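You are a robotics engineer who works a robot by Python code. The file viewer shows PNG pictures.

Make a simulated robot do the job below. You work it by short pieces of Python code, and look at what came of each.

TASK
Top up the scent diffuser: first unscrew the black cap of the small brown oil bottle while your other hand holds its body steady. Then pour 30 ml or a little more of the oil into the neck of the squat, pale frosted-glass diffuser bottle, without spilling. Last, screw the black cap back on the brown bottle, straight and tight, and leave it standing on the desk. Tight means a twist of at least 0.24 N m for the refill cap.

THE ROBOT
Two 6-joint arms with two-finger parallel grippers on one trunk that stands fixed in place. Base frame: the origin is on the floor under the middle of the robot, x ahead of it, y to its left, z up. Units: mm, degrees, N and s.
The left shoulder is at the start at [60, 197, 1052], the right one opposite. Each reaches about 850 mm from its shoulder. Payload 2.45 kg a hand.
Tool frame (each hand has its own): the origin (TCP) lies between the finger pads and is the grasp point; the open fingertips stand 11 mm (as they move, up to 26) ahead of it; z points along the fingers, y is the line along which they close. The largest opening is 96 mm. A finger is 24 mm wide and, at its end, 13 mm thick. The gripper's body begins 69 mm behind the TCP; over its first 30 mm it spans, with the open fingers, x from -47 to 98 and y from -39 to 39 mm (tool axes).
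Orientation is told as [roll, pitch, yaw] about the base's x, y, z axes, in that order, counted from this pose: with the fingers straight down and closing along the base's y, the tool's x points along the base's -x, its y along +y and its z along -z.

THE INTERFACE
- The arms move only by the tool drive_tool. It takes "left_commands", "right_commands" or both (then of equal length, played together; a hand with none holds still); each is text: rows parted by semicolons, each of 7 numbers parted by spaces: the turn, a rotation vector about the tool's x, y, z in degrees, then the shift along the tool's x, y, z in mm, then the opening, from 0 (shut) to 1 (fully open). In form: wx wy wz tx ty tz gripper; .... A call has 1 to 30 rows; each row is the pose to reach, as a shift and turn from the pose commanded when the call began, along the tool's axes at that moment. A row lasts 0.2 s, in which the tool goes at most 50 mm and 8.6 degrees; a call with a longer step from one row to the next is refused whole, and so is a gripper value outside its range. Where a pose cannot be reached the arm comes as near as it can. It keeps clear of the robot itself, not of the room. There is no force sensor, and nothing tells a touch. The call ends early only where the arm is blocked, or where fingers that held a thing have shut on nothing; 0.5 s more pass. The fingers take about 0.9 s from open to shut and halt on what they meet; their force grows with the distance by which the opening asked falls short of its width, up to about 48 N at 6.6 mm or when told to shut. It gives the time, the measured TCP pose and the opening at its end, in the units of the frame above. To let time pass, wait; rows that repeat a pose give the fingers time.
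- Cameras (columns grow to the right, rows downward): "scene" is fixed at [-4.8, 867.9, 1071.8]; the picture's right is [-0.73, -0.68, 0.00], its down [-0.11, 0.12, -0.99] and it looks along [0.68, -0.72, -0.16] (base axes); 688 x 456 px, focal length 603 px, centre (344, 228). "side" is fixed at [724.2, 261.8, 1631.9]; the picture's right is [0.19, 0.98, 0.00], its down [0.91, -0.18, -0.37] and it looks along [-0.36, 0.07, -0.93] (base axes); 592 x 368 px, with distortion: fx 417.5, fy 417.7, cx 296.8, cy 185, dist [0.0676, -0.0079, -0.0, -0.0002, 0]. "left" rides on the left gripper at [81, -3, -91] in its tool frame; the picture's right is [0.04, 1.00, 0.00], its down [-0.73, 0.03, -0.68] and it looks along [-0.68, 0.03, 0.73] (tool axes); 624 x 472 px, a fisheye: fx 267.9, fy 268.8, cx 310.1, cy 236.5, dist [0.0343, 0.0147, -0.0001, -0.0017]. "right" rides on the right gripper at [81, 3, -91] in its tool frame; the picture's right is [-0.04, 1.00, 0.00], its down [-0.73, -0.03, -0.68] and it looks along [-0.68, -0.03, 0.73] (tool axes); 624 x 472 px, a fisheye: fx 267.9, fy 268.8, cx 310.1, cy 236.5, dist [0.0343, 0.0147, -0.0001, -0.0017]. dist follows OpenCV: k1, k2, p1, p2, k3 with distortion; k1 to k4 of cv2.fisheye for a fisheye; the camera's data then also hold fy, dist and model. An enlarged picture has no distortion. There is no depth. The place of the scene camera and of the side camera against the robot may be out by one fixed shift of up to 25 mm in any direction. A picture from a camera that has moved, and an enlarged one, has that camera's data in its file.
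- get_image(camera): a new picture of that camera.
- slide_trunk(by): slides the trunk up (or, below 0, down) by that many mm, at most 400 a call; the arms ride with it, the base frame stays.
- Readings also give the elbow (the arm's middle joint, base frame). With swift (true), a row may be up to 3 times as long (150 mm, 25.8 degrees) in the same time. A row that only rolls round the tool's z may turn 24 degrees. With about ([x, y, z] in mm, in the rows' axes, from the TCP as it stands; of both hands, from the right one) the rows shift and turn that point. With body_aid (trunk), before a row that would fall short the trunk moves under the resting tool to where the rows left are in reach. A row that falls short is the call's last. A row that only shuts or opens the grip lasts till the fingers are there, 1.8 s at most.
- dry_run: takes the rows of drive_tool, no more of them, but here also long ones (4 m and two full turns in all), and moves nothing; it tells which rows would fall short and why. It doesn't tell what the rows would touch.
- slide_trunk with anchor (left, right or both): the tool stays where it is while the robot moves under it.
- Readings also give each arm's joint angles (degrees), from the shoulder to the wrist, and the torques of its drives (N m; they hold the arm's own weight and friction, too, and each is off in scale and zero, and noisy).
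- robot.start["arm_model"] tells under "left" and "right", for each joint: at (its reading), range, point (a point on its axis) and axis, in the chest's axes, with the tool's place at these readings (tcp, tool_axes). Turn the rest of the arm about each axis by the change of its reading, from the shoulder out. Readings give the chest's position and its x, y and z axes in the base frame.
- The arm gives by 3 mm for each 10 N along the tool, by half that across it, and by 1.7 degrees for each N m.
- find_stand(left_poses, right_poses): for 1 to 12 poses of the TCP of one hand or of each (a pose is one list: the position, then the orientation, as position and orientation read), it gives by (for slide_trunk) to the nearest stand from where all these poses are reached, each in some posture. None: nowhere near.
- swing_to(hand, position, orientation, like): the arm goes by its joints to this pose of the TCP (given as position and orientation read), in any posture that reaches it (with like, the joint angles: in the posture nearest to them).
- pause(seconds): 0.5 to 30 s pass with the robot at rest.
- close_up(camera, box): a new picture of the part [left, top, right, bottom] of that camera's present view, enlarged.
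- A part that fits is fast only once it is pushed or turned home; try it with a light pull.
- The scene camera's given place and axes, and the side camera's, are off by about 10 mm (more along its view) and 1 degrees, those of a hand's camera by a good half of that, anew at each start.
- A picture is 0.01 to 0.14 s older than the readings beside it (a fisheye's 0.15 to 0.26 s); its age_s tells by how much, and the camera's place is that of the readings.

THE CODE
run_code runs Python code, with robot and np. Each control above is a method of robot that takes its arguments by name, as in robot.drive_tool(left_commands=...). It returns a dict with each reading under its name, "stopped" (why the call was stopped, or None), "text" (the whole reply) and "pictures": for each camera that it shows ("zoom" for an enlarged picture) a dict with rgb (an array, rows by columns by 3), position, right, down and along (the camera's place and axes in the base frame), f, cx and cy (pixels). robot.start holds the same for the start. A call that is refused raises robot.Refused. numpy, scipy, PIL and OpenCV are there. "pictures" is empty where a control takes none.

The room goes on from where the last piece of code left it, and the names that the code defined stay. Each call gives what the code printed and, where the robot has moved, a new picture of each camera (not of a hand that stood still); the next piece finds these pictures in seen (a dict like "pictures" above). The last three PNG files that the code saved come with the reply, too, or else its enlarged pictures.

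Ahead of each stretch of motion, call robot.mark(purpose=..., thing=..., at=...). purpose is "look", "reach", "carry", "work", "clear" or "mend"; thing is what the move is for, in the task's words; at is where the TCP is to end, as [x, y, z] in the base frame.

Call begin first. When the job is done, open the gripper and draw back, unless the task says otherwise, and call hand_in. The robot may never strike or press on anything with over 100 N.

Request:
begin()

```text
The code runs in /workdir/runs/start0.
t: 0.0
left_position: [425.0, 457.8, 1065.0]
left_orientation: [-0.1, -0.1, 0.1]
left_gripper_width: 95.9
left_joint angles: [24.1, 13.5, 0.0, 84.5, -19.0, 74.3, -20.2]
left_joint torques: [-3.46, -12.18, 0.03, -7.06, 0.03, 0.04, -0.01]
left_elbow: [163.4, 350.3, 1331.5]
right_position: [431.8, 73.6, 1103.0]
right_orientation: [0.0, 0.1, 0.0]
right_gripper_width: 95.9
right_joint angles: [-43.1, 37.8, 0.0, 75.1, -14.6, 81.4, 47.1]
right_joint torques: [-4.68, -13.27, -0.63, -7.33, -0.05, -0.19, 0.0]
right_elbow: [228.4, -130.7, 1334.0]
trunk travel left (down, up): [-527.0, 63.0]
chest position: [0.7, 0.1, 1050.8]
chest axes: [[1.0, 0.0004, -0.0005], [-0.0004, 1.0, 0.0], [0.0005, 0.0, 1.0]]
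at 0 s; pictures: scene, right, left, side
```

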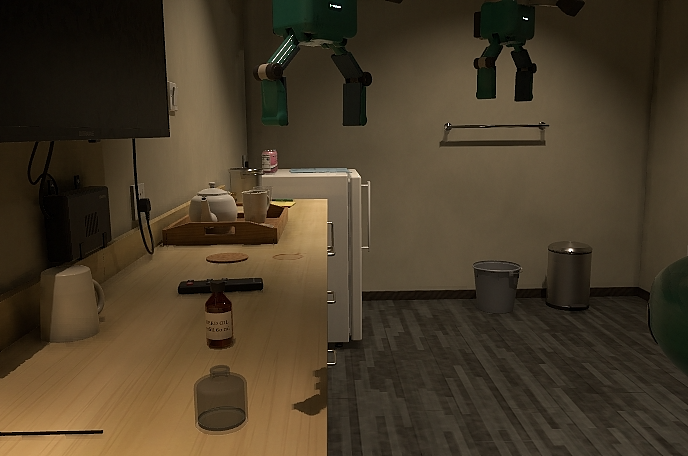

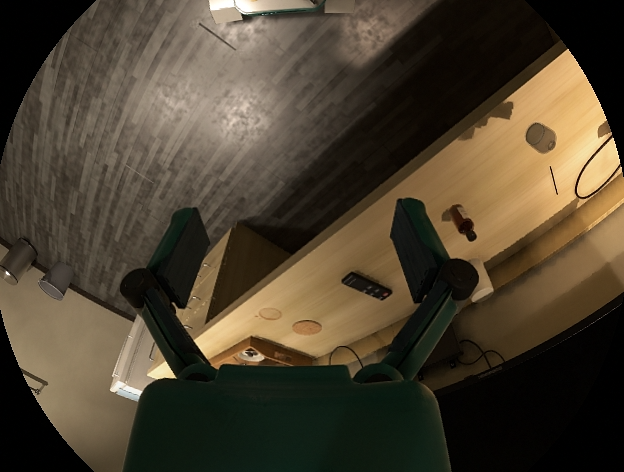

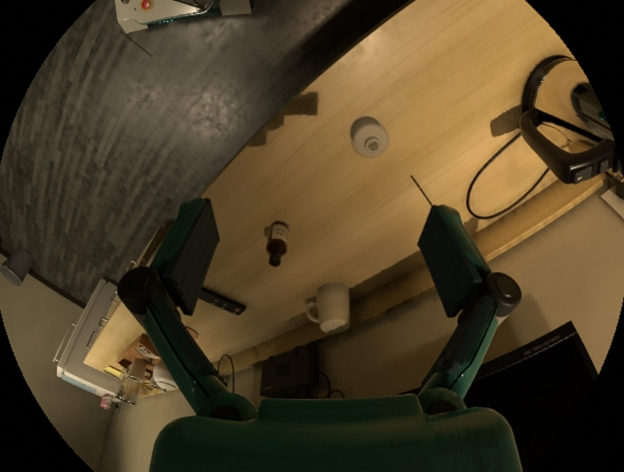

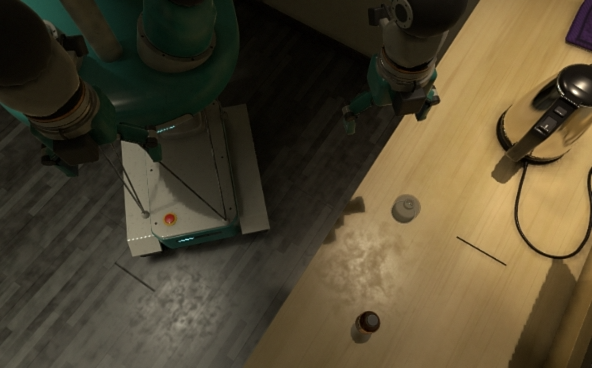

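```python
import json
s=robot.start
print(s.keys())
for k,v in s.items():
    if k not in('pictures',): print(k, v if k!='arm_model' else json.dumps(v))
for c,p in s['pictures'].items():
    print(c,{k:(v if k!='rgb' else v.shape) for k,v in p.items()})
z1=robot.close_up(camera='scene',box=[170,265,270,360])
z2=robot.close_up(camera='scene',box=[170,350,270,445])
z3=robot.close_up(camera='side',box=[320,180,440,360])
print(z1['text'])
```

```text
dict_keys(['stopped', 'text', 't', 'left_position', 'left_orientation', 'left_gripper_width', 'left_joint angles', 'left_joint torques', 'left_elbow', 'right_position', 'right_orientation', 'right_gripper_width', 'right_joint angles', 'right_joint torques', 'right_elbow', 'trunk travel left (down, up)', 'chest position', 'chest axes', 'pictures', 'arm_model'])
stopped None
text t: 0.0
left_position: [425.0, 457.8, 1065.0]
left_orientation: [-0.1, -0.1, 0.1]
left_gripper_width: 95.9
left_joint angles: [24.1, 13.5, 0.0, 84.5, -19.0, 74.3, -20.2]
left_joint torques: [-3.46, -12.18, 0.03, -7.06, 0.03, 0.04, -0.01]
left_elbow: [163.4, 350.3, 1331.5]
right_position: [431.8, 73.6, 1103.0]
right_orientation: [0.0, 0.1, 0.0]
right_gripper_width: 95.9
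right_joint angles: [-43.1, 37.8, 0.0, 75.1, -14.6, 81.4, 47.1]
right_joint torques: [-4.68, -13.27, -0.63, -7.33, -0.05, -0.19, 0.0]
right_elbow: [228.4, -130.7, 1334.0]
trunk travel left (down, up): [-527.0, 63.0]
chest position: [0.7, 0.1, 1050.8]
chest axes: [[1.0, 0.0004, -0.0005], [-0.0004, 1.0, 0.0], [0.0005, 0.0, 1.0]]
t 0.0
left_position [425.0, 457.8, 1065.0]
left_orientation [-0.1, -0.1, 0.1]
left_gripper_width 95.9
left_joint angles [24.1, 13.5, 0.0, 84.5, -19.0, 74.3, -20.2]
left_joint torques [-3.46, -12.18, 0.03, -7.06, 0.03, 0.04, -0.01]
left_elbow [163.4, 350.3, 1331.5]
right_position [431.8, 73.6, 1103.0]
right_orientation [0.0, 0.1, 0.0]
right_gripper_width 95.9
right_joint angles [-43.1, 37.8, 0.0, 75.1, -14.6, 81.4, 47.1]
right_joint torques [-4.68, -13.27, -0.63, -7.33, -0.05, -0.19, 0.0]
right_elbow [228.4, -130.7, 1334.0]
trunk travel left (down, up) [-527.0, 63.0]
chest position [0.7, 0.1, 1050.8]
chest axes [[1.0, 0.0004, -0.0005], [-0.0004, 1.0, 0.0], [0.0005, 0.0, 1.0]]
arm_model {"left": {"at": [24.11, 13.5, 0.0, 84.55, -18.95, 74.27, -20.16], "range": [[-129.0, 129.0], [-84.0, 118.0], [0.0, 0.0], [2.0, 147.0], [-164.0, 164.0], [-115.0, 115.0], [-172.0, 172.0]], "point": [[59.5, 142.9, -147.0], [59.4, 197.1, 1.5], [80.8, 239.6, 90.0], [162.1, 349.2, 283.8], [249.2, 393.4, 291.5], [424.5, 457.8, 239.2], [424.6, 457.8, 169.2]], "axis": [[-0.0005, 0.3429, 0.9394], [-0.4083, 0.8575, -0.3132], [0.0, 0.0, 0.0], [-0.4083, 0.8575, -0.3132], [-0.9039, -0.3319, 0.2698], [-0.3448, 0.9387, -0.0004], [-0.0014, -0.0001, 1.0]], "slides": [false, false, false, false, false, false, false], "tcp": [424.8, 457.8, 17.6], "tool_axes": [[-1.0, -0.0002, -0.0014], [-0.0002, 1.0, 0.0001], [0.0014, 0.0001, -1.0]]}, "right": {"at": [-43.14, 37.76, 0.0, 75.11, -14.64, 81.44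, 47.14], "range": [[-129.0, 129.0], [-84.0, 118.0], [0.0, 0.0], [2.0, 147.0], [-164.0, 164.0], [-115.0, 115.0], [-172.0, 172.0]], "point": [[59.5, -143.0, -147.0], [59.4, -197.2, 1.5], [104.3, -185.0, 90.5], [229.3, -130.9, 284.5], [300.7, -67.0, 304.9], [431.1, 73.6, 276.1], [431.2, 73.6, 206.1]], "axis": [[0.0005, 0.3429, -0.9394], [-0.684, 0.6854, 0.2499], [0.0, 0.0, 0.0], [-0.684, 0.6854, 0.2499], [0.6724, 0.7251, -0.1486], [-0.7333, 0.6799, -0.0002], [0.0003, 0.0001, -1.0]], "slides": [false, false, false, false, false, false, false], "tcp": [431.2, 73.6, 54.5], "tool_axes": [[-1.0, -0.0004, -0.0003], [-0.0004, 1.0, 0.0001], [0.0003, 0.0001, -1.0]]}}
scene {'position': array([  -4.8,  867.9, 1071.8]), 'right': array([-0.7289, -0.6846,  0.    ]), 'down': array([-0.1093,  0.1163, -0.9872]), 'along': array([ 0.6758, -0.7196, -0.1596]), 'f': 602.8, 'cx': 344.0, 'cy': 228.0, 'age_s': 0.022, 'rgb': (456, 688, 3)}
right {'position': array([ 352.5,   78.1, 1193.1]), 'right': array([ 3.880e-02,  9.992e-01, -6.000e-04]), 'down': array([ 0.7334, -0.0281,  0.6792]), 'along': array([ 0.6787, -0.0268, -0.734 ]), 'f': 267.9, 'cx': 310.1, 'cy': 236.5, 'fy': 268.8, 'dist': array([ 0.0343,  0.0147, -0.0001, -0.0017]), 'model': 'fisheye', 'age_s': 0.217, 'rgb': (472, 624, 3)}
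left {'position': array([ 344.1,  456.2, 1157.6]), 'right': array([-4.030e-02,  9.992e-01,  1.000e-04]), 'down': array([0.7336, 0.0296, 0.6789]), 'along': array([ 0.6784,  0.0273, -0.7342]), 'f': 267.9, 'cx': 310.1, 'cy': 236.5, 'fy': 268.8, 'dist': array([ 0.0343,  0.0147, -0.0001, -0.0017]), 'model': 'fisheye', 'age_s': 0.181, 'rgb': (472, 624, 3)}
side {'position': array([ 724.2,  261.8, 1631.9]), 'right': array([0.193 , 0.9812, 0.    ]), 'down': array([ 0.9108, -0.1792, -0.3719]), 'along': array([-0.3649,  0.0718, -0.9283]), 'f': 417.5, 'cx': 296.8, 'cy': 185.0, 'fy': 417.7, 'dist': array([ 0.0676, -0.0079, -0.    , -0.0002,  0.    ]), 'model': 'radial', 'age_s': 0.023, 'rgb': (368, 592, 3)}
4.80 times; it has an f, cx and cy of its own
at 0 s; pictures: 002_zoom.png, 003_zoom.png, 004_zoom.png
```

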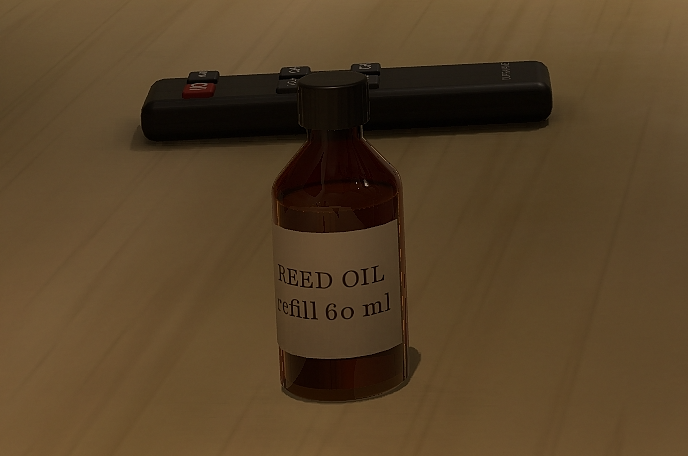

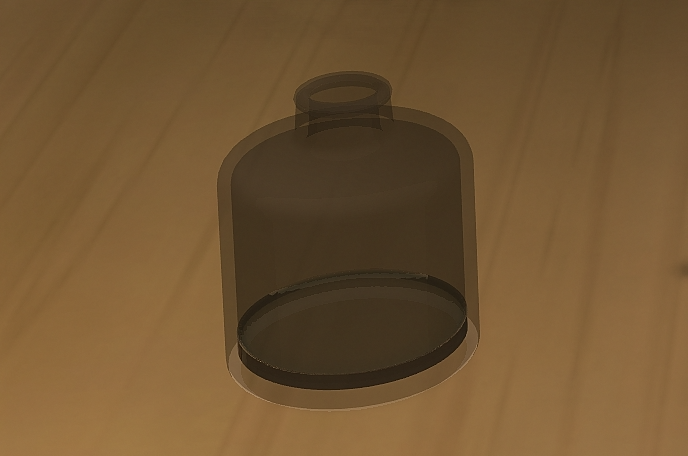

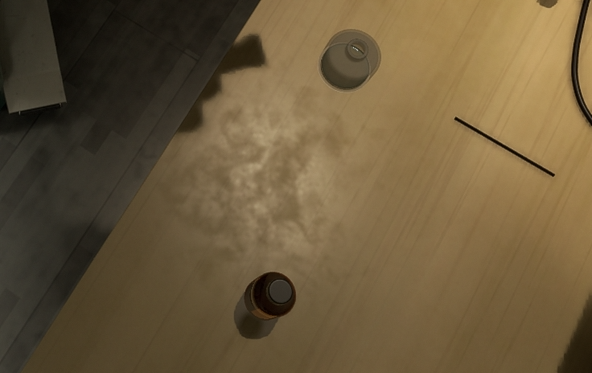

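```python
from PIL import Image
import cv2
from scipy.spatial.transform import Rotation as Rot
def meta(p): return {k:(v if k!='rgb' else v.shape) for k,v in p.items()}
def zoom(cam,box,name=None):
    r=robot.close_up(camera=cam,box=box); p=r['pictures']['zoom']
    if name: Image.fromarray(p['rgb']).save(name)
    return p
Z={}
Z['sb']=z1['pictures']['zoom'];Z['sd']=z2['pictures']['zoom']
Z['tb']=zoom('side',[335,295,397,357],'tb.png')
Z['td']=zoom('side',[375,177,437,239],'td.png')
Z['lb']=zoom('left',[237,205,317,285],'lb.png')
for k in Z: print(k,meta(Z[k]))
```

```text
sb {'position': array([  -4.8,  867.9, 1071.8]), 'right': array([-0.7289, -0.6846,  0.    ]), 'down': array([-0.1093,  0.1163, -0.9872]), 'along': array([ 0.6758, -0.7196, -0.1596]), 'f': 2893.4, 'cx': 939.2, 'cy': -177.6, 'age_s': 0.022, 'rgb': (456, 688, 3)}
sd {'position': array([  -4.8,  867.9, 1071.8]), 'right': array([-0.7289, -0.6846,  0.    ]), 'down': array([-0.1093,  0.1163, -0.9872]), 'along': array([ 0.6758, -0.7196, -0.1596]), 'f': 2893.4, 'cx': 939.2, 'cy': -585.6, 'age_s': 0.022, 'rgb': (456, 688, 3)}
tb {'position': array([ 724.2,  261.8, 1631.9]), 'right': array([0.193 , 0.9812, 0.    ]), 'down': array([ 0.9108, -0.1792, -0.3719]), 'along': array([-0.3649,  0.0718, -0.9283]), 'f': 2559.4, 'cx': -124.5, 'cy': -668.6, 'age_s': 0.023, 'rgb': (373, 592, 3)}
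td {'position': array([ 724.2,  261.8, 1631.9]), 'right': array([0.193 , 0.9812, 0.    ]), 'down': array([ 0.9108, -0.1792, -0.3719]), 'along': array([-0.3649,  0.0718, -0.9283]), 'f': 2523.3, 'cx': -360.4, 'cy': 48.1, 'age_s': 0.023, 'rgb': (373, 592, 3)}
lb {'position': array([ 344.1,  456.2, 1157.6]), 'right': array([-4.030e-02,  9.992e-01,  1.000e-04]), 'down': array([0.7336, 0.0296, 0.6789]), 'along': array([ 0.6784,  0.0273, -0.7342]), 'f': 2026.5, 'cx': 570.9, 'cy': 245.0, 'age_s': 0.181, 'rgb': (624, 624, 3)}
at 0 s; pictures: tb.png, td.png, lb.png
```

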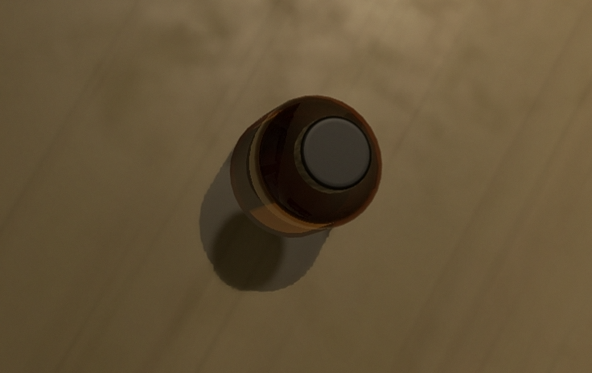

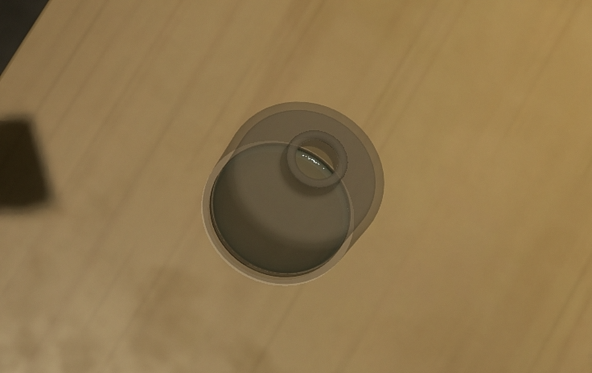

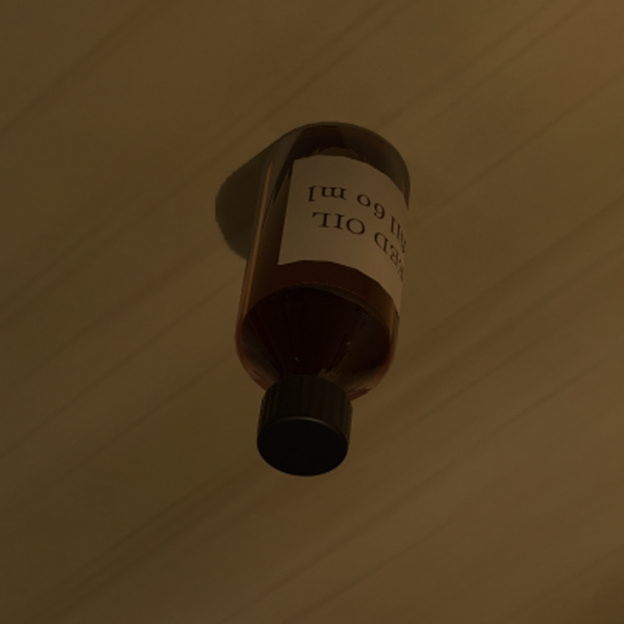

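```python
Z['ld']=zoom('left',[330,97,410,177],'ld.png')
Z['rb']=zoom('right',[424,183,504,263],'rb.png')
Z['rd']=zoom('right',[501,98,581,178],'rd.png')
for k in ['ld','rb','rd']: print(k,meta(Z[k]))
```

```text
ld {'position': array([ 344.1,  456.2, 1157.6]), 'right': array([-4.030e-02,  9.992e-01,  1.000e-04]), 'down': array([0.7336, 0.0296, 0.6789]), 'along': array([ 0.6784,  0.0273, -0.7342]), 'f': 1704.3, 'cx': -114.6, 'cy': 1007.3, 'age_s': 0.181, 'rgb': (624, 624, 3)}
rb {'position': array([ 352.5,   78.1, 1193.1]), 'right': array([ 3.880e-02,  9.992e-01, -6.000e-04]), 'down': array([ 0.7334, -0.0281,  0.6792]), 'along': array([ 0.6787, -0.0268, -0.734 ]), 'f': 1485.0, 'cx': -667.7, 'cy': 402.4, 'age_s': 0.217, 'rgb': (624, 624, 3)}
rd {'position': array([ 352.5,   78.1, 1193.1]), 'right': array([ 3.880e-02,  9.992e-01, -6.000e-04]), 'down': array([ 0.7334, -0.0281,  0.6792]), 'along': array([ 0.6787, -0.0268, -0.734 ]), 'f': 787.6, 'cx': -672.5, 'cy': 744.8, 'age_s': 0.217, 'rgb': (624, 624, 3)}
at 0 s; pictures: ld.png, rb.png, rd.png
```

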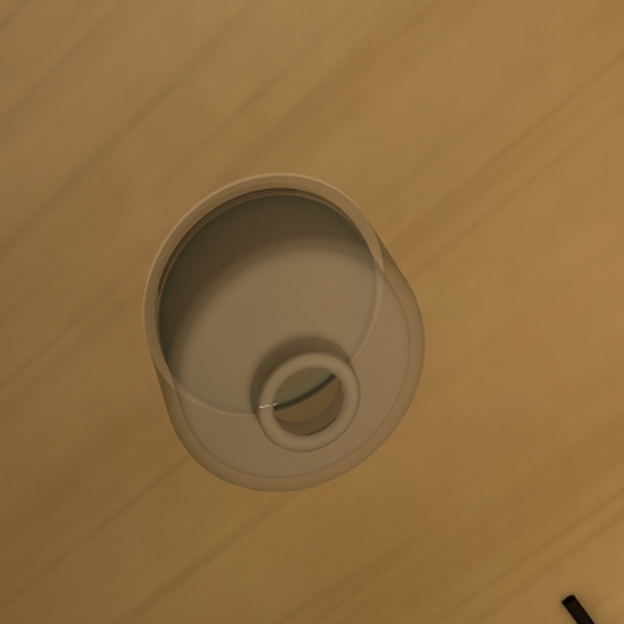

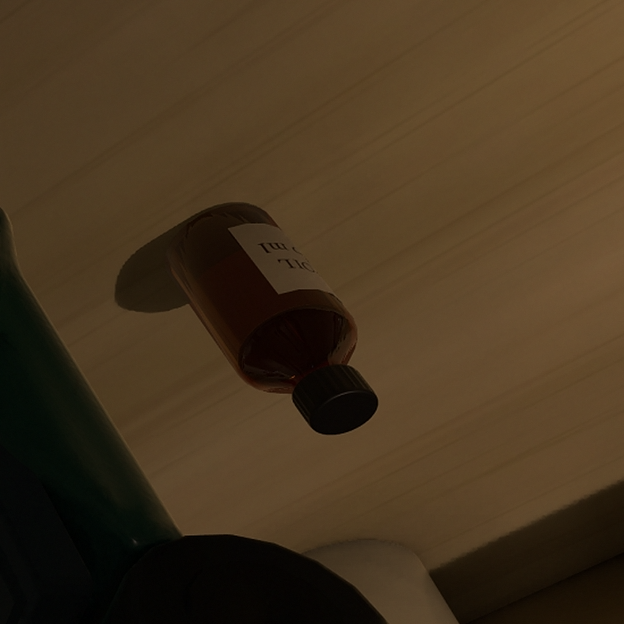

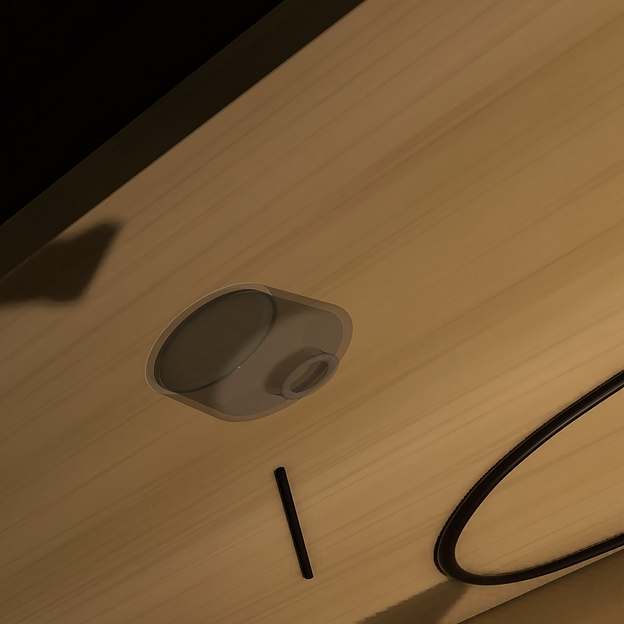

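```python
def ray(p,u,v):
    f=p['f'];fy=p.get('fy',f)
    x=(u-p['cx'])/f;y=(v-p['cy'])/fy
    m=p.get('model')
    if m=='fisheye':
        rd=np.hypot(x,y); th=rd; k=p['dist']
        for i in range(30):
            th=rd/(1+k[0]*th**2+k[1]*th**4+k[2]*th**6+k[3]*th**8)
        d=np.array([x/rd*np.sin(th),y/rd*np.sin(th),np.cos(th)]) if rd>1e-9 else np.array([0,0,1.])
    elif m=='radial':
        q=cv2.undistortPoints(np.array([[[u,v]]],float),np.array([[f,0,p['cx']],[0,fy,p['cy']],[0,0,1]]),np.array(p['dist']))[0,0]
        d=np.array([q[0],q[1],1])
    else: d=np.array([x,y,1])
    w=d[0]*np.array(p['right'])+d[1]*np.array(p['down'])+d[2]*np.array(p['along'])
    return np.array(p['position'],float),w/np.linalg.norm(w)
def proj(p,X):
    X=np.atleast_2d(np.array(X,float))-np.array(p['position'])
    c=np.stack([X@np.array(p['right']),X@np.array(p['down']),X@np.array(p['along'])],1)
    f=p['f'];fy=p.get('fy',f);m=p.get('model')
    if m=='fisheye':
        r=np.hypot(c[:,0],c[:,1]);th=np.arctan2(r,c[:,2]);k=p['dist']
        rd=th*(1+k[0]*th**2+k[1]*th**4+k[2]*th**6+k[3]*th**8)
        x=c[:,0]/r*rd;y=c[:,1]/r*rd
    else:
        x=c[:,0]/c[:,2];y=c[:,1]/c[:,2]
        if m=='radial':
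            k=p['dist'];r2=x*x+y*y;s=1+k[0]*r2+k[1]*r2**2+k[4]*r2**3
            x,y=x*s+2*k[2]*x*y+k[3]*(r2+2*x*x),y*s+k[2]*(r2+2*y*y)+2*k[3]*x*y
    return np.stack([x*f+p['cx'],y*fy+p['cy']],1)
def tri(rays):
    A=np.zeros((3,3));b=np.zeros(3)
    for o,d in rays:
        M=np.eye(3)-np.outer(d,d);A+=M;b+=M@o
    X=np.linalg.solve(A,b)
    return X,[round(float(np.linalg.norm(np.cross(X-o,d))),1) for o,d in rays]
def onz(r,z):
    o,d=r;return o+d*(z-o[2])/d[2]
np.set_printoptions(precision=2,suppress=True)
obs={'cap':{'sb':(333,79),'tb':(336,152),'lb':(302,446),'rb':(344,412)},
 'bbase':{'sb':(345,377),'lb':(338,183),'rb':(226,245)},
 'mouth':{'sd':(342,91),'td':(318,158),'ld':(309,401),'rd':(309,376)},
 'dbase':{'sd':(353,355),'td':(278,213),'ld':(263,294),'rd':(211,339)}}
for n,o in obs.items():
    rs={k:ray(Z[k],*uv) for k,uv in o.items()}
    print(n,'all',tri(list(rs.values())))
    print(n,'hands',tri([v for k,v in rs.items() if k[0] in 'lr']))
    print(n,'noscene',tri([v for k,v in rs.items() if k[0] in 'lrt']))
```

```text
cap all (array([691.56, 397.82, 853.4 ]), [13.2, 7.2, 11.6, 11.6])
cap hands (array([710.45, 405.96, 830.  ]), [3.5, 3.5])
cap noscene (array([699.7 , 404.32, 838.33]), [4.8, 5.5, 6.5])
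bbase all (array([686.85, 396.1 , 766.02]), [8.8, 14.2, 9.9])
bbase hands (array([709.5 , 406.79, 736.14]), [2.5, 2.5])
bbase noscene (array([709.5 , 406.79, 736.14]), [2.5, 2.5])
mouth all (array([488.4 , 535.64, 822.69]), [11.2, 7.0, 12.3, 16.1])
mouth hands (array([501.49, 558.27, 782.34]), [0.6, 0.6])
mouth noscene (array([491.41, 548.58, 799.84]), [7.8, 4.9, 9.1])
dbase all (array([488.47, 535.91, 764.41]), [10.3, 6.8, 12.3, 14.1])
dbase hands (array([499.94, 557.  , 723.98]), [1.4, 1.4])
dbase noscene (array([491.3 , 548.59, 740.88]), [6.9, 4.3, 8.3])
at 0 s; pictures: none, as the robot has not moved
```

```python
Z['sL']=zoom('scene',[230,0,410,135],'sL.png')
Z['sR']=zoom('scene',[450,0,600,110],'sR.png')
Z['tL']=zoom('side',[330,40,460,145],'tL.png')
```

```text
at 0 s; pictures: sL.png, sR.png, tL.png
```

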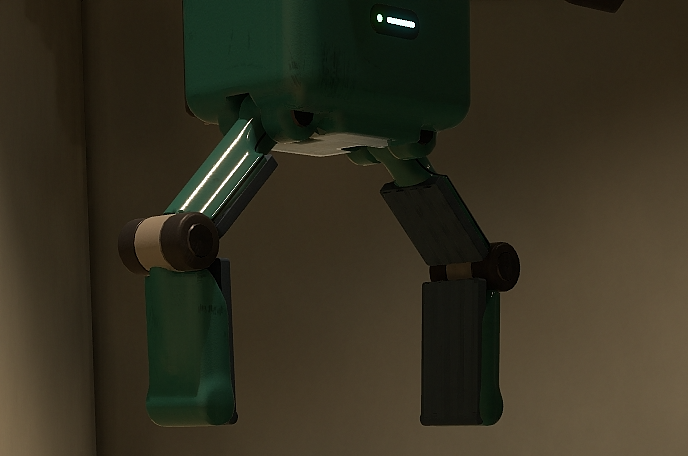

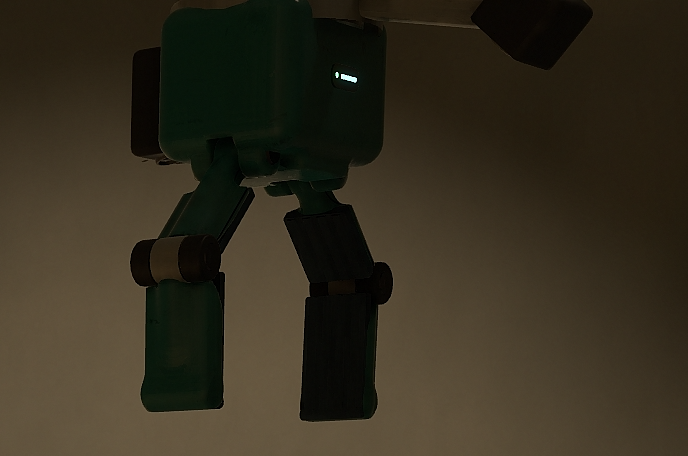

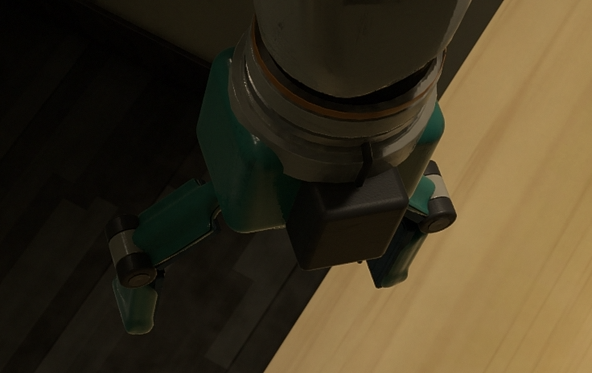

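```python
Z['tR']=zoom('side',[30,90,180,195],'tR.png')
Z['lF']=zoom('left',[150,90,490,370],'lF.png')
Z['rF']=zoom('right',[140,90,480,370],'rF.png')
```

```text
at 0 s; pictures: tR.png, lF.png, rF.png
```

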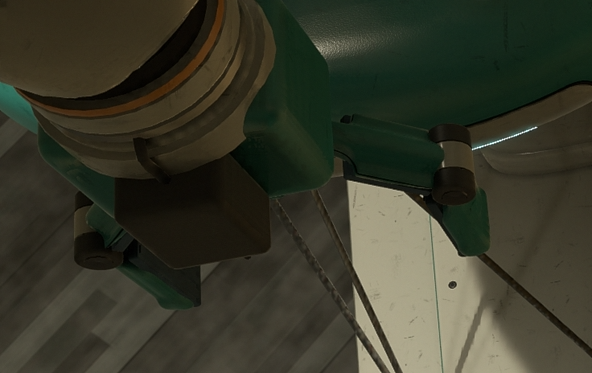

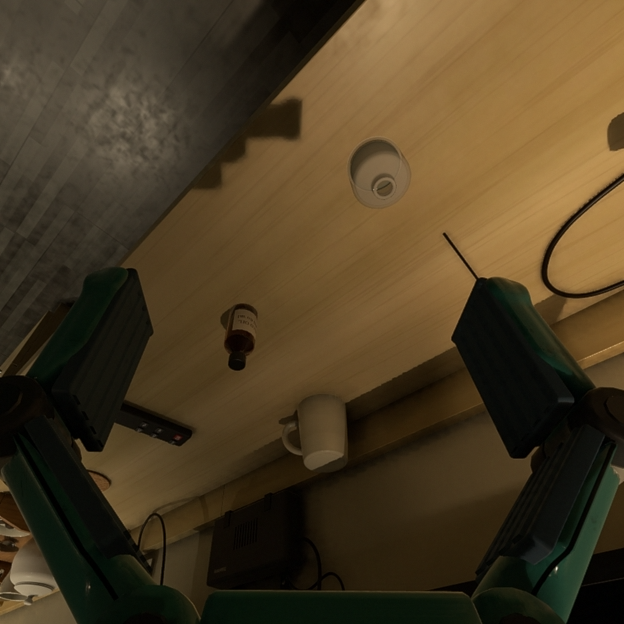

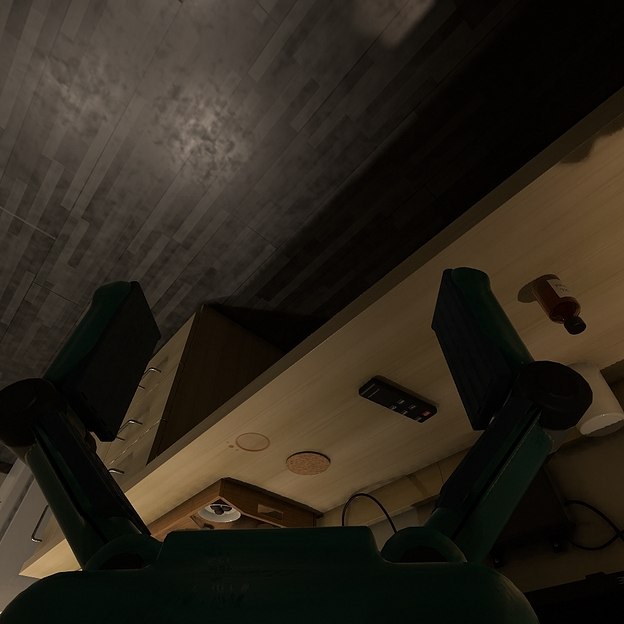

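```python
def gam(rgb,g=0.5): return (255*(rgb/255.)**g).astype(np.uint8)
def save(name,ims,g=0.5):
    ims=[gam(i['rgb'] if isinstance(i,dict) else i,g) for i in ims]
    h=max(i.shape[0] for i in ims)
    ims=[np.pad(i,((0,h-i.shape[0]),(0,0),(0,0))) for i in ims]
    Image.fromarray(np.hstack(ims)).save(name)
Z['lF1']=zoom('left',[105,185,245,325]);Z['lF2']=zoom('left',[400,190,540,330])
Z['rF1']=zoom('right',[105,190,235,320]);Z['rF2']=zoom('right',[370,185,500,315])
save('a.png',[Z['lF1'],Z['lF2']],0.4);save('b.png',[Z['rF1'],Z['rF2']],0.4)
```

```text
at 0 s; pictures: a.png, b.png
```

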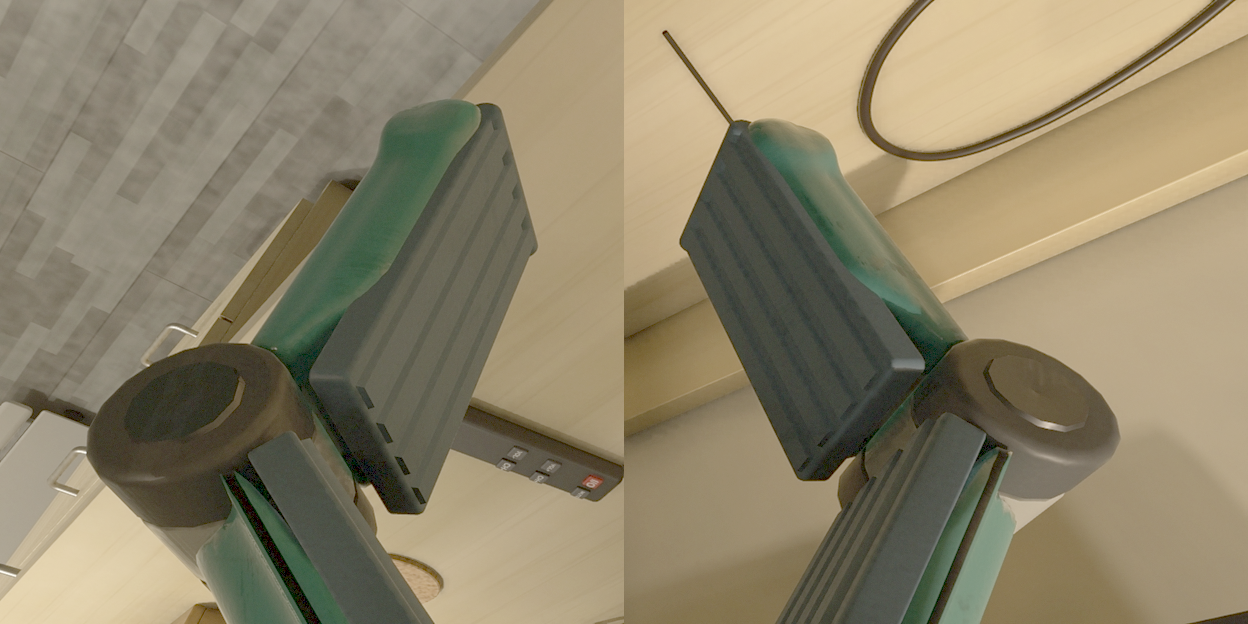

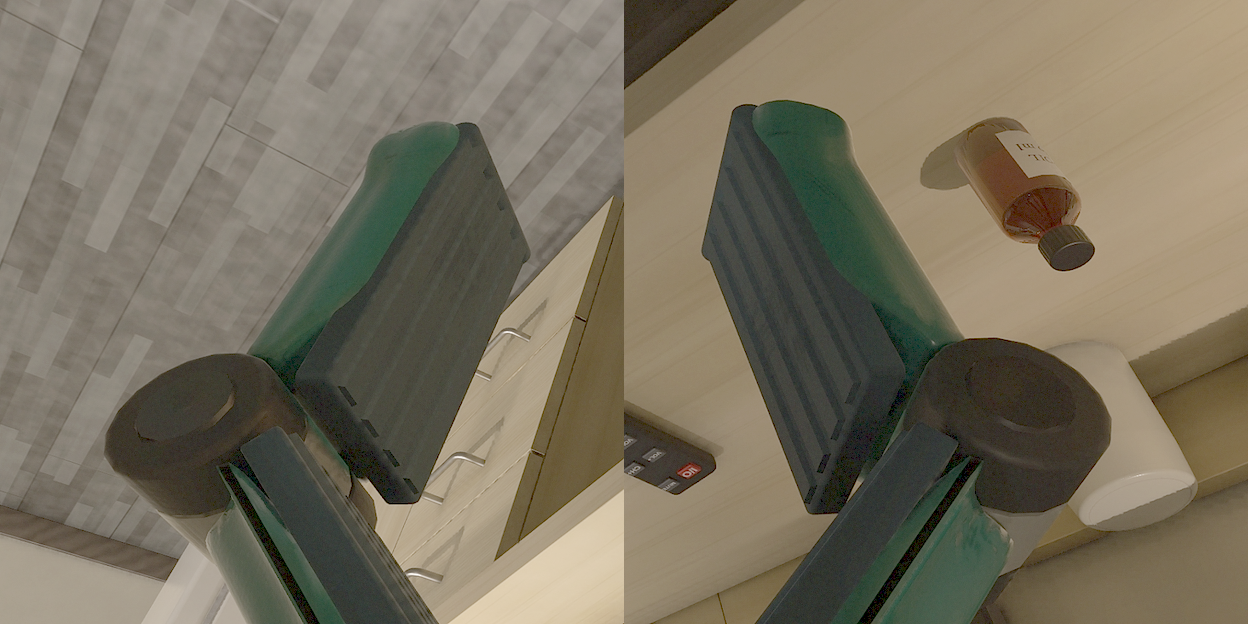

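```python
Z['t1']=zoom('side',[95,195,255,300]);Z['l1']=zoom('left',[105,0,185,70]);Z['r1']=zoom('right',[185,0,265,70])
Z['t2']=zoom('side',[445,225,520,275]);Z['s2']=zoom('scene',[0,390,120,456]);Z['l2']=zoom('left',[395,160,450,215])
Z['s3']=zoom('scene',[150,140,380,290]);Z['r3']=zoom('right',[230,270,400,380]);Z['l3']=zoom('left',[80,330,180,420])
save('a.png',[Z['t1'],Z['l1'],Z['r1']],0.5);save('b.png',[Z['t2'],Z['s2'],Z['l2']],0.6);save('c.png',[Z['s3'],Z['r3'],Z['l3']],0.6)
```

```text
at 0 s; pictures: a.png, b.png, c.png
```

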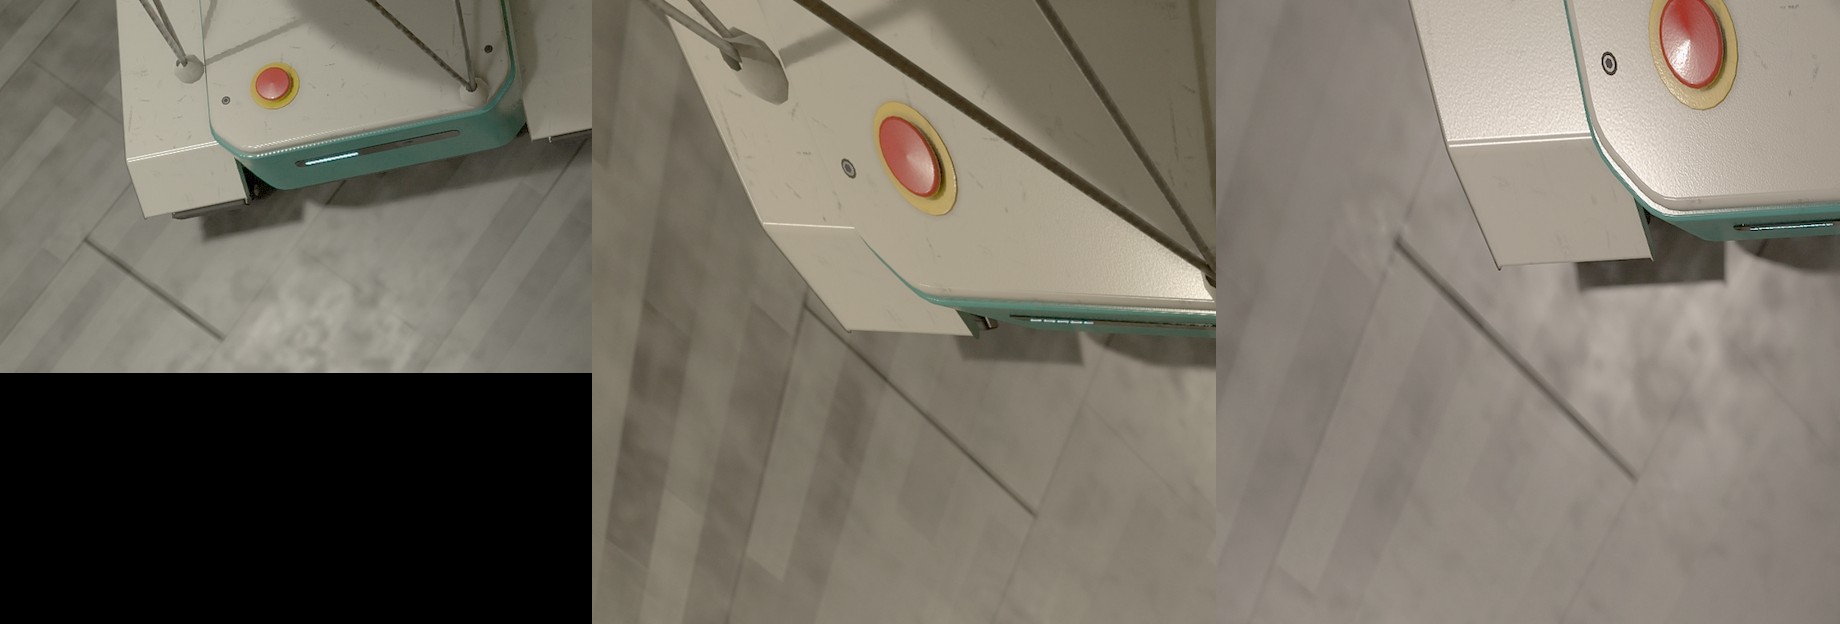

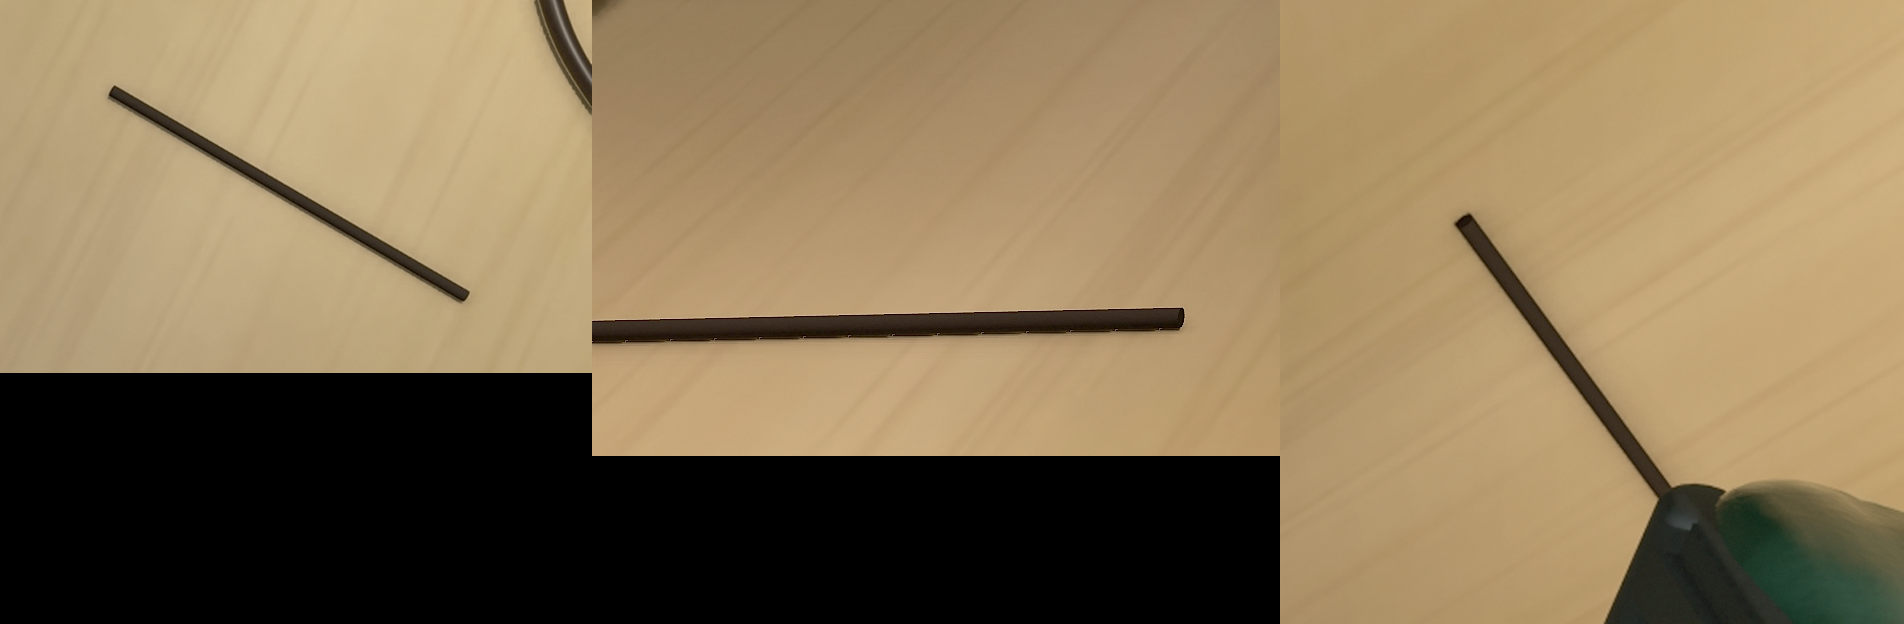

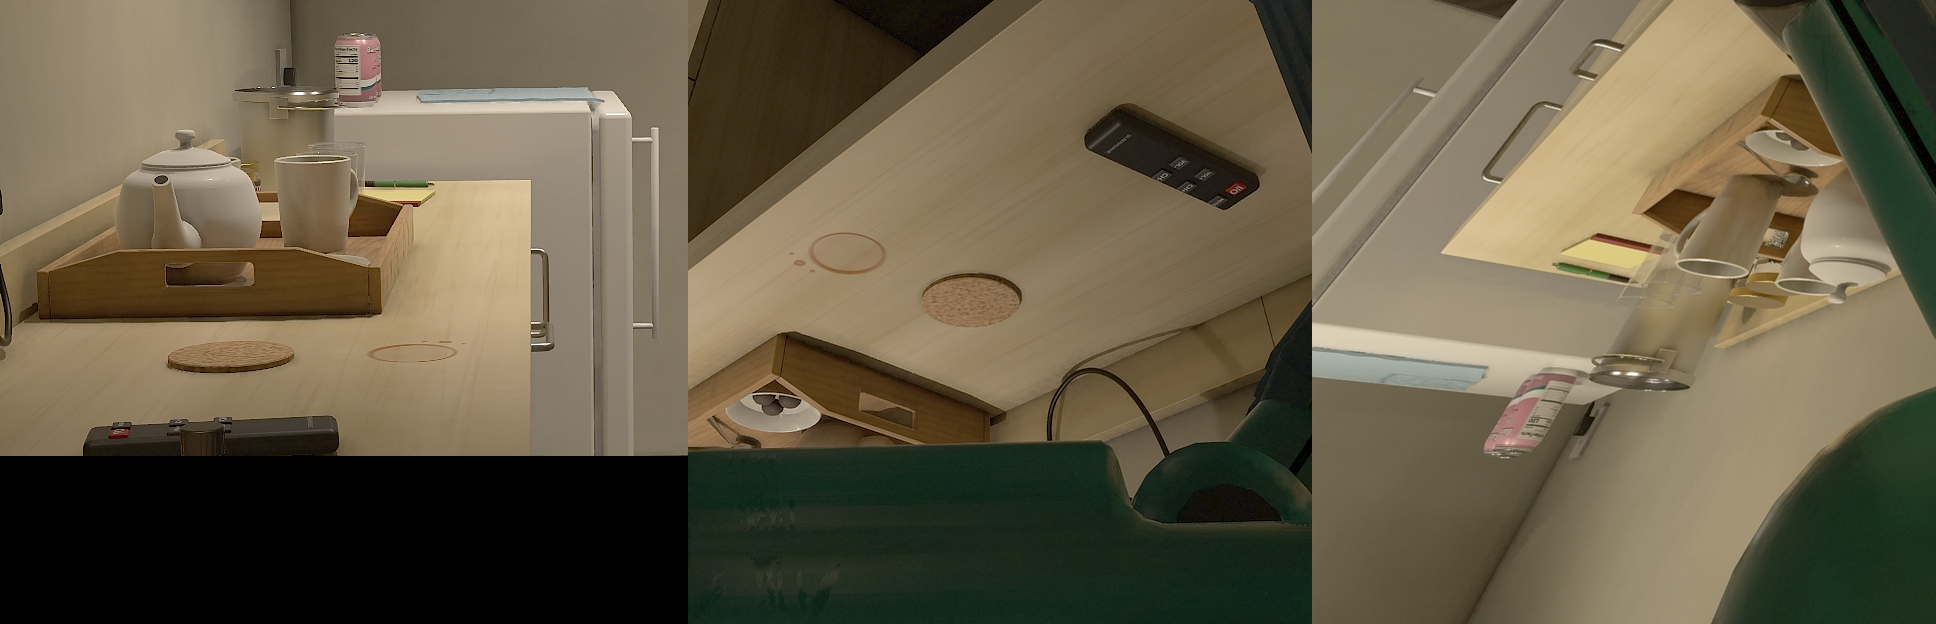

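```python
from scipy.optimize import least_squares
R0=np.diag([-1.,1,-1])
def ori2R(o): return Rot.from_euler('xyz',o,degrees=True).as_matrix()@R0
def R2ori(R): return Rot.from_matrix(R@R0.T).as_euler('xyz',degrees=True)
def pose(r,h): return ori2R(r[h+'_orientation']),np.array(r[h+'_position'],float)
CN={'s':'scene','t':'side','l':'left','r':'right'}
ST={'left':pose(s,'left'),'right':pose(s,'right')}
for k in Z: Z[k]['cam']=CN[k[0]];Z[k]['st']=dict(ST)
def orth(M):
    U,_,V=np.linalg.svd(M);return U@V
def camR(p): return orth(np.stack([p['right'],p['down'],p['along']],1))
NOM={}
for c in ['scene','side']: NOM[c]=(camR(s['pictures'][c]),np.array(s['pictures'][c]['position']))
for c,y in [('left',-3),('right',3)]:
    NOM[c]=(ST[c][0].T@camR(s['pictures'][c]),np.array([81.,y,-91]))
CAL={c:np.zeros(6) for c in NOM}
def campose(p,cal=None):
    cal=cal or CAL;c=p['cam'];R,t=NOM[c]
    t=t+cal[c][3:];R=R@Rot.from_rotvec(np.radians(cal[c][:3])).as_matrix()
    if c in('left','right'):
        Rt,tt=p['st'][c];return Rt@R,tt+Rt@t
    return R,t
def fix(p,cal=None):
    R,t=campose(p,cal);q=dict(p);q.update(position=t,right=R[:,0],down=R[:,1],along=R[:,2]);return q
W=dict(obs)
W.update({'reedA':{'t2':(112,91),'s2':(1181-592,317),'l2':(1463-1280,219),'rd':(280,469)},
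'reedB':{'t2':(466,296),'rd':(309,577)},
'screw':{'t1':(225.5,100.5),'l1':(849-592,168),'r1':(1609-1216,63.5)},
'fender':{'t1':(145,218),'l1':(848-592,331),'r1':(1500-1216,268)},
'flA':{'t1':(87,240),'l1':(806-592,305),'r1':(1397-1216,241)},
'flB':{'t1':(223,339),'l1':(1036-592,516),'r1':(1637-1216,479)},
'on':{'sb':(199,88),'lF1':(592,482),'rF2':(689-624,471),'r3':(1236-688,189)},
'coaster':{'s3':(231,354),'r3':(971.5-688,302)},
'ring':{'s3':(412.5,352.5),'r3':(847-688,253.5)},
'dcorner':{'s3':(530,180),'l3':(1441-1312,252)},
'knob':{'s3':(185,135),'l3':(1837-1312,298)},
'can':{'s3':(353,35),'l3':(1504-1312,454)},
})
WZ={'flA':('floor',0),'flB':('floor',0),'ring':('desk',0),'dcorner':('desk',0),'reedA':('desk',1.7),'reedB':('desk',1.7),'dbase':('desk',0),'bbase':('desk',0)}
SIG={'bbase':6,'dbase':3,'can':3}
# tool points: (pic,hand,kind,sx,sy,uv)
T=[]
for pic,h,sy,pts in [('lF1','left',-1,[(498,106),(538,247),(347,383),(422,513),(181,402)]),('lF2','left',1,[(107,124),(55,243),(269,364),(174,479),(417,390)]),
 ('rF1','right',-1,[(477,125),(531,257),(331,381),(417,503),(182,403)]),('rF2','right',1,[(110,108),(77,255),(244,373),(184,513),(398,392)]),
 ('sL','left',-1,[(480,425),(421,425),(480,280),(423,282),(508,266)]),('sR','right',-1,[(363,418),(300,420),(366,295),(305,298),None])]:
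    for (kind,sx),uv in zip([('tip',1),('tip',-1),('base',1),('base',-1),('disc',1)],pts):
        if uv: T.append((pic,h,kind,sx,sy,uv))
T+=[('sL','left','disc',1,1,(201,241)),('tL','left','disc',-1,-1,(139,278)),('tL','left','disc',-1,1,(440,222)),('tR','right','disc',-1,-1,(97,260)),('tR','right','disc',-1,1,(456,197))]
cams=['scene','side','left','right']
def solve(verbose=True,extra=None):
    names=list(W)
    X0=[tri([ray(fix(Z[k]),*uv) for k,uv in W[n].items()])[0] for n in names]
    x0=np.concatenate([np.concatenate([CAL[c] for c in cams]),[11.5,11,-27,14,58,-33,750],np.ravel(X0)])
    def res(x,lab=None):
        cal={c:x[6*i:6*i+6] for i,c in enumerate(cams)};a,zt,zb,kx,ky,kz,dz=x[24:31];P=dict(zip(names,x[31:].reshape(-1,3)))
        F={}
        def G(k):
            if k not in F:F[k]=fix(Z[k],cal)
            return F[k]
        r=[]
        def add(l,v):
            r.append(np.atleast_1d(v))
            if lab is not None: lab.append((l,np.round(v,1)))
        for n in names:
            for k,uv in W[n].items():
                sg=np.hypot(SIG.get(n,1.2),Z[k]['f']*0.0007 if Z[k]['cam'] in('left','right') else 0)
                add((n,k),(proj(G(k),P[n])[0]-uv)/sg)
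            if n in WZ: add((n,'z'),(P[n][2]-WZ[n][1]-(dz if WZ[n][0]=='desk' else 0))/(0.5 if WZ[n][0]=='desk' else 2))
        for pic,h,kind,sx,sy,uv in T:
            q={'tip':[sx*a,sy*48.3,zt],'base':[sx*a,sy*48.3,zb],'disc':[sx*kx,sy*ky,kz]}[kind]
            R,t=Z[pic]['st'][h];add((pic,kind,sx,sy),(proj(G(pic),t+R@q)[0]-uv)/2.5)
        add('vert',(P['cap']-P['bbase'])[:2]/0.3);add('vert',(P['mouth']-P['dbase'])[:2]/0.3)
        add('zt',(zt-10.7)/0.5)
        for c in cams:
            add(c,cal[c]/np.array([1,1,1,18,18,18] if c in('scene','side') else [.6,.6,.6,5,5,5]))
        return np.concatenate(r)
    o=least_squares(res,x0,loss='soft_l1',x_scale='jac');x=o.x
    lab=[];res(x,lab)
    for i,c in enumerate(cams): CAL[c]=x[6*i:6*i+6]
    P=dict(zip(names,x[31:].reshape(-1,3)))
    sd=np.sqrt(np.diag(np.linalg.inv(o.jac.T@o.jac)))
    if verbose:
        print('cost',o.cost,len(o.fun),len(x));print(CAL);print('geom',x[24:31],sd[24:31])
        for i,n in enumerate(names): print(n,P[n],sd[31+3*i:34+3*i])
        print([l for l in lab if np.max(np.abs(l[1]))>1.5])
    return P,x[24:31]
P,GEO=solve()
```

```text
cost 47.5031625112023 199 79
{'scene': array([ -0.01,  -0.1 ,   0.03,  -1.76,  10.76, -22.87]), 'side': array([  0.51,  -0.02,   0.8 ,  -2.32,   1.87, -28.93]), 'left': array([ 0.83, -0.34,  0.37, -7.9 , -4.68, 10.66]), 'right': array([0.85, 0.24, 0.41, 0.29, 6.14, 0.46])}
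geom [ 11.58  10.63 -32.18  12.38  61.02 -35.41 747.52] [0.19 0.5  0.6  0.47 0.42 0.67 1.41]
cap [688.44 400.4  839.4 ] [0.94 0.58 1.15]
bbase [688.44 400.44 747.64] [1.   0.65 1.47]
mouth [487.51 539.9  808.24] [0.9  0.48 1.07]
dbase [487.41 540.   748.  ] [0.95 0.54 1.37]
reedA [560.67 632.48 748.81] [1.1  0.73 1.33]
reedB [635.36 706.77 749.14] [1.2  1.   1.47]
screw [ 202.45 -129.61  218.5 ] [2.64 1.64 3.41]
fender [ 270.24 -249.16  112.76] [2.92 2.24 4.16]
flA [ 245.87 -352.74   -0.31] [3.3  1.93 1.93]
flB [ 383.42 -215.36    0.38] [3.18 1.73 1.93]
on [964.07 273.38 764.49] [2.03 0.96 1.8 ]
coaster [1164.19   43.43  750.36] [3.75 1.71 2.37]
ring [1073.51  -69.2   747.47] [3.65 1.85 1.51]
dcorner [ 1883.45 -1017.27   747.52] [17.99 16.77  1.5 ]
knob [1479.   -135.23  895.48] [11.94  7.43  3.02]
can [ 2368.14 -1086.04   948.24] [95.08 74.92  8.89]
[(('dbase', 'rd'), array([-2.4,  0.1])), (('lF1', 'base', 1, -1), array([ 2.4, -1. ])), (('lF1', 'base', -1, -1), array([2.6, 2.7])), (('lF2', 'tip', -1, 1), array([ 1.6, -1.3])), (('lF2', 'base', -1, 1), array([-0.8,  2. ])), (('rF1', 'tip', -1, -1), array([-1.6, -2.5])), (('rF1', 'base', -1, -1), array([1.8, 1.2])), (('rF2', 'tip', -1, 1), array([ 1.5, -2.8])), (('rF2', 'base', 1, 1), array([-3.2,  0.5])), (('rF2', 'base', -1, 1), array([-2.9,  2. ])), ('side', array([ 0.5, -0. ,  0.8, -0.1,  0.1, -1.6])), ('left', array([ 1.4, -0.6,  0.6, -1.6, -0.9,  2.1]))]
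at 0 s; pictures: none, as the robot has not moved
```

```python
def zoom(cam,box,name=None):
    r=robot.close_up(camera=cam,box=[int(round(b)) for b in box]); p=r['pictures']['zoom'];p['cam']=cam;p['st']=dict(ST)
    return p
Z['sb2']=zoom('scene',[181,276,257,352]);Z['sd2']=zoom('scene',[183,362,259,438])
def up(p,box,k=3,g=0.45):
    a=gam(p['rgb'],g)[box[1]:box[3],box[0]:box[2]]
    return cv2.resize(a,None,fx=k,fy=k,interpolation=cv2.INTER_CUBIC)
Image.fromarray(up(Z['sb2'],[200,0,480,456],3,0.4)).save('a.png')
Image.fromarray(up(Z['sd2'],[160,0,530,456],3,0.7)).save('b.png')
```

```text
at 0 s; pictures: a.png, b.png
```

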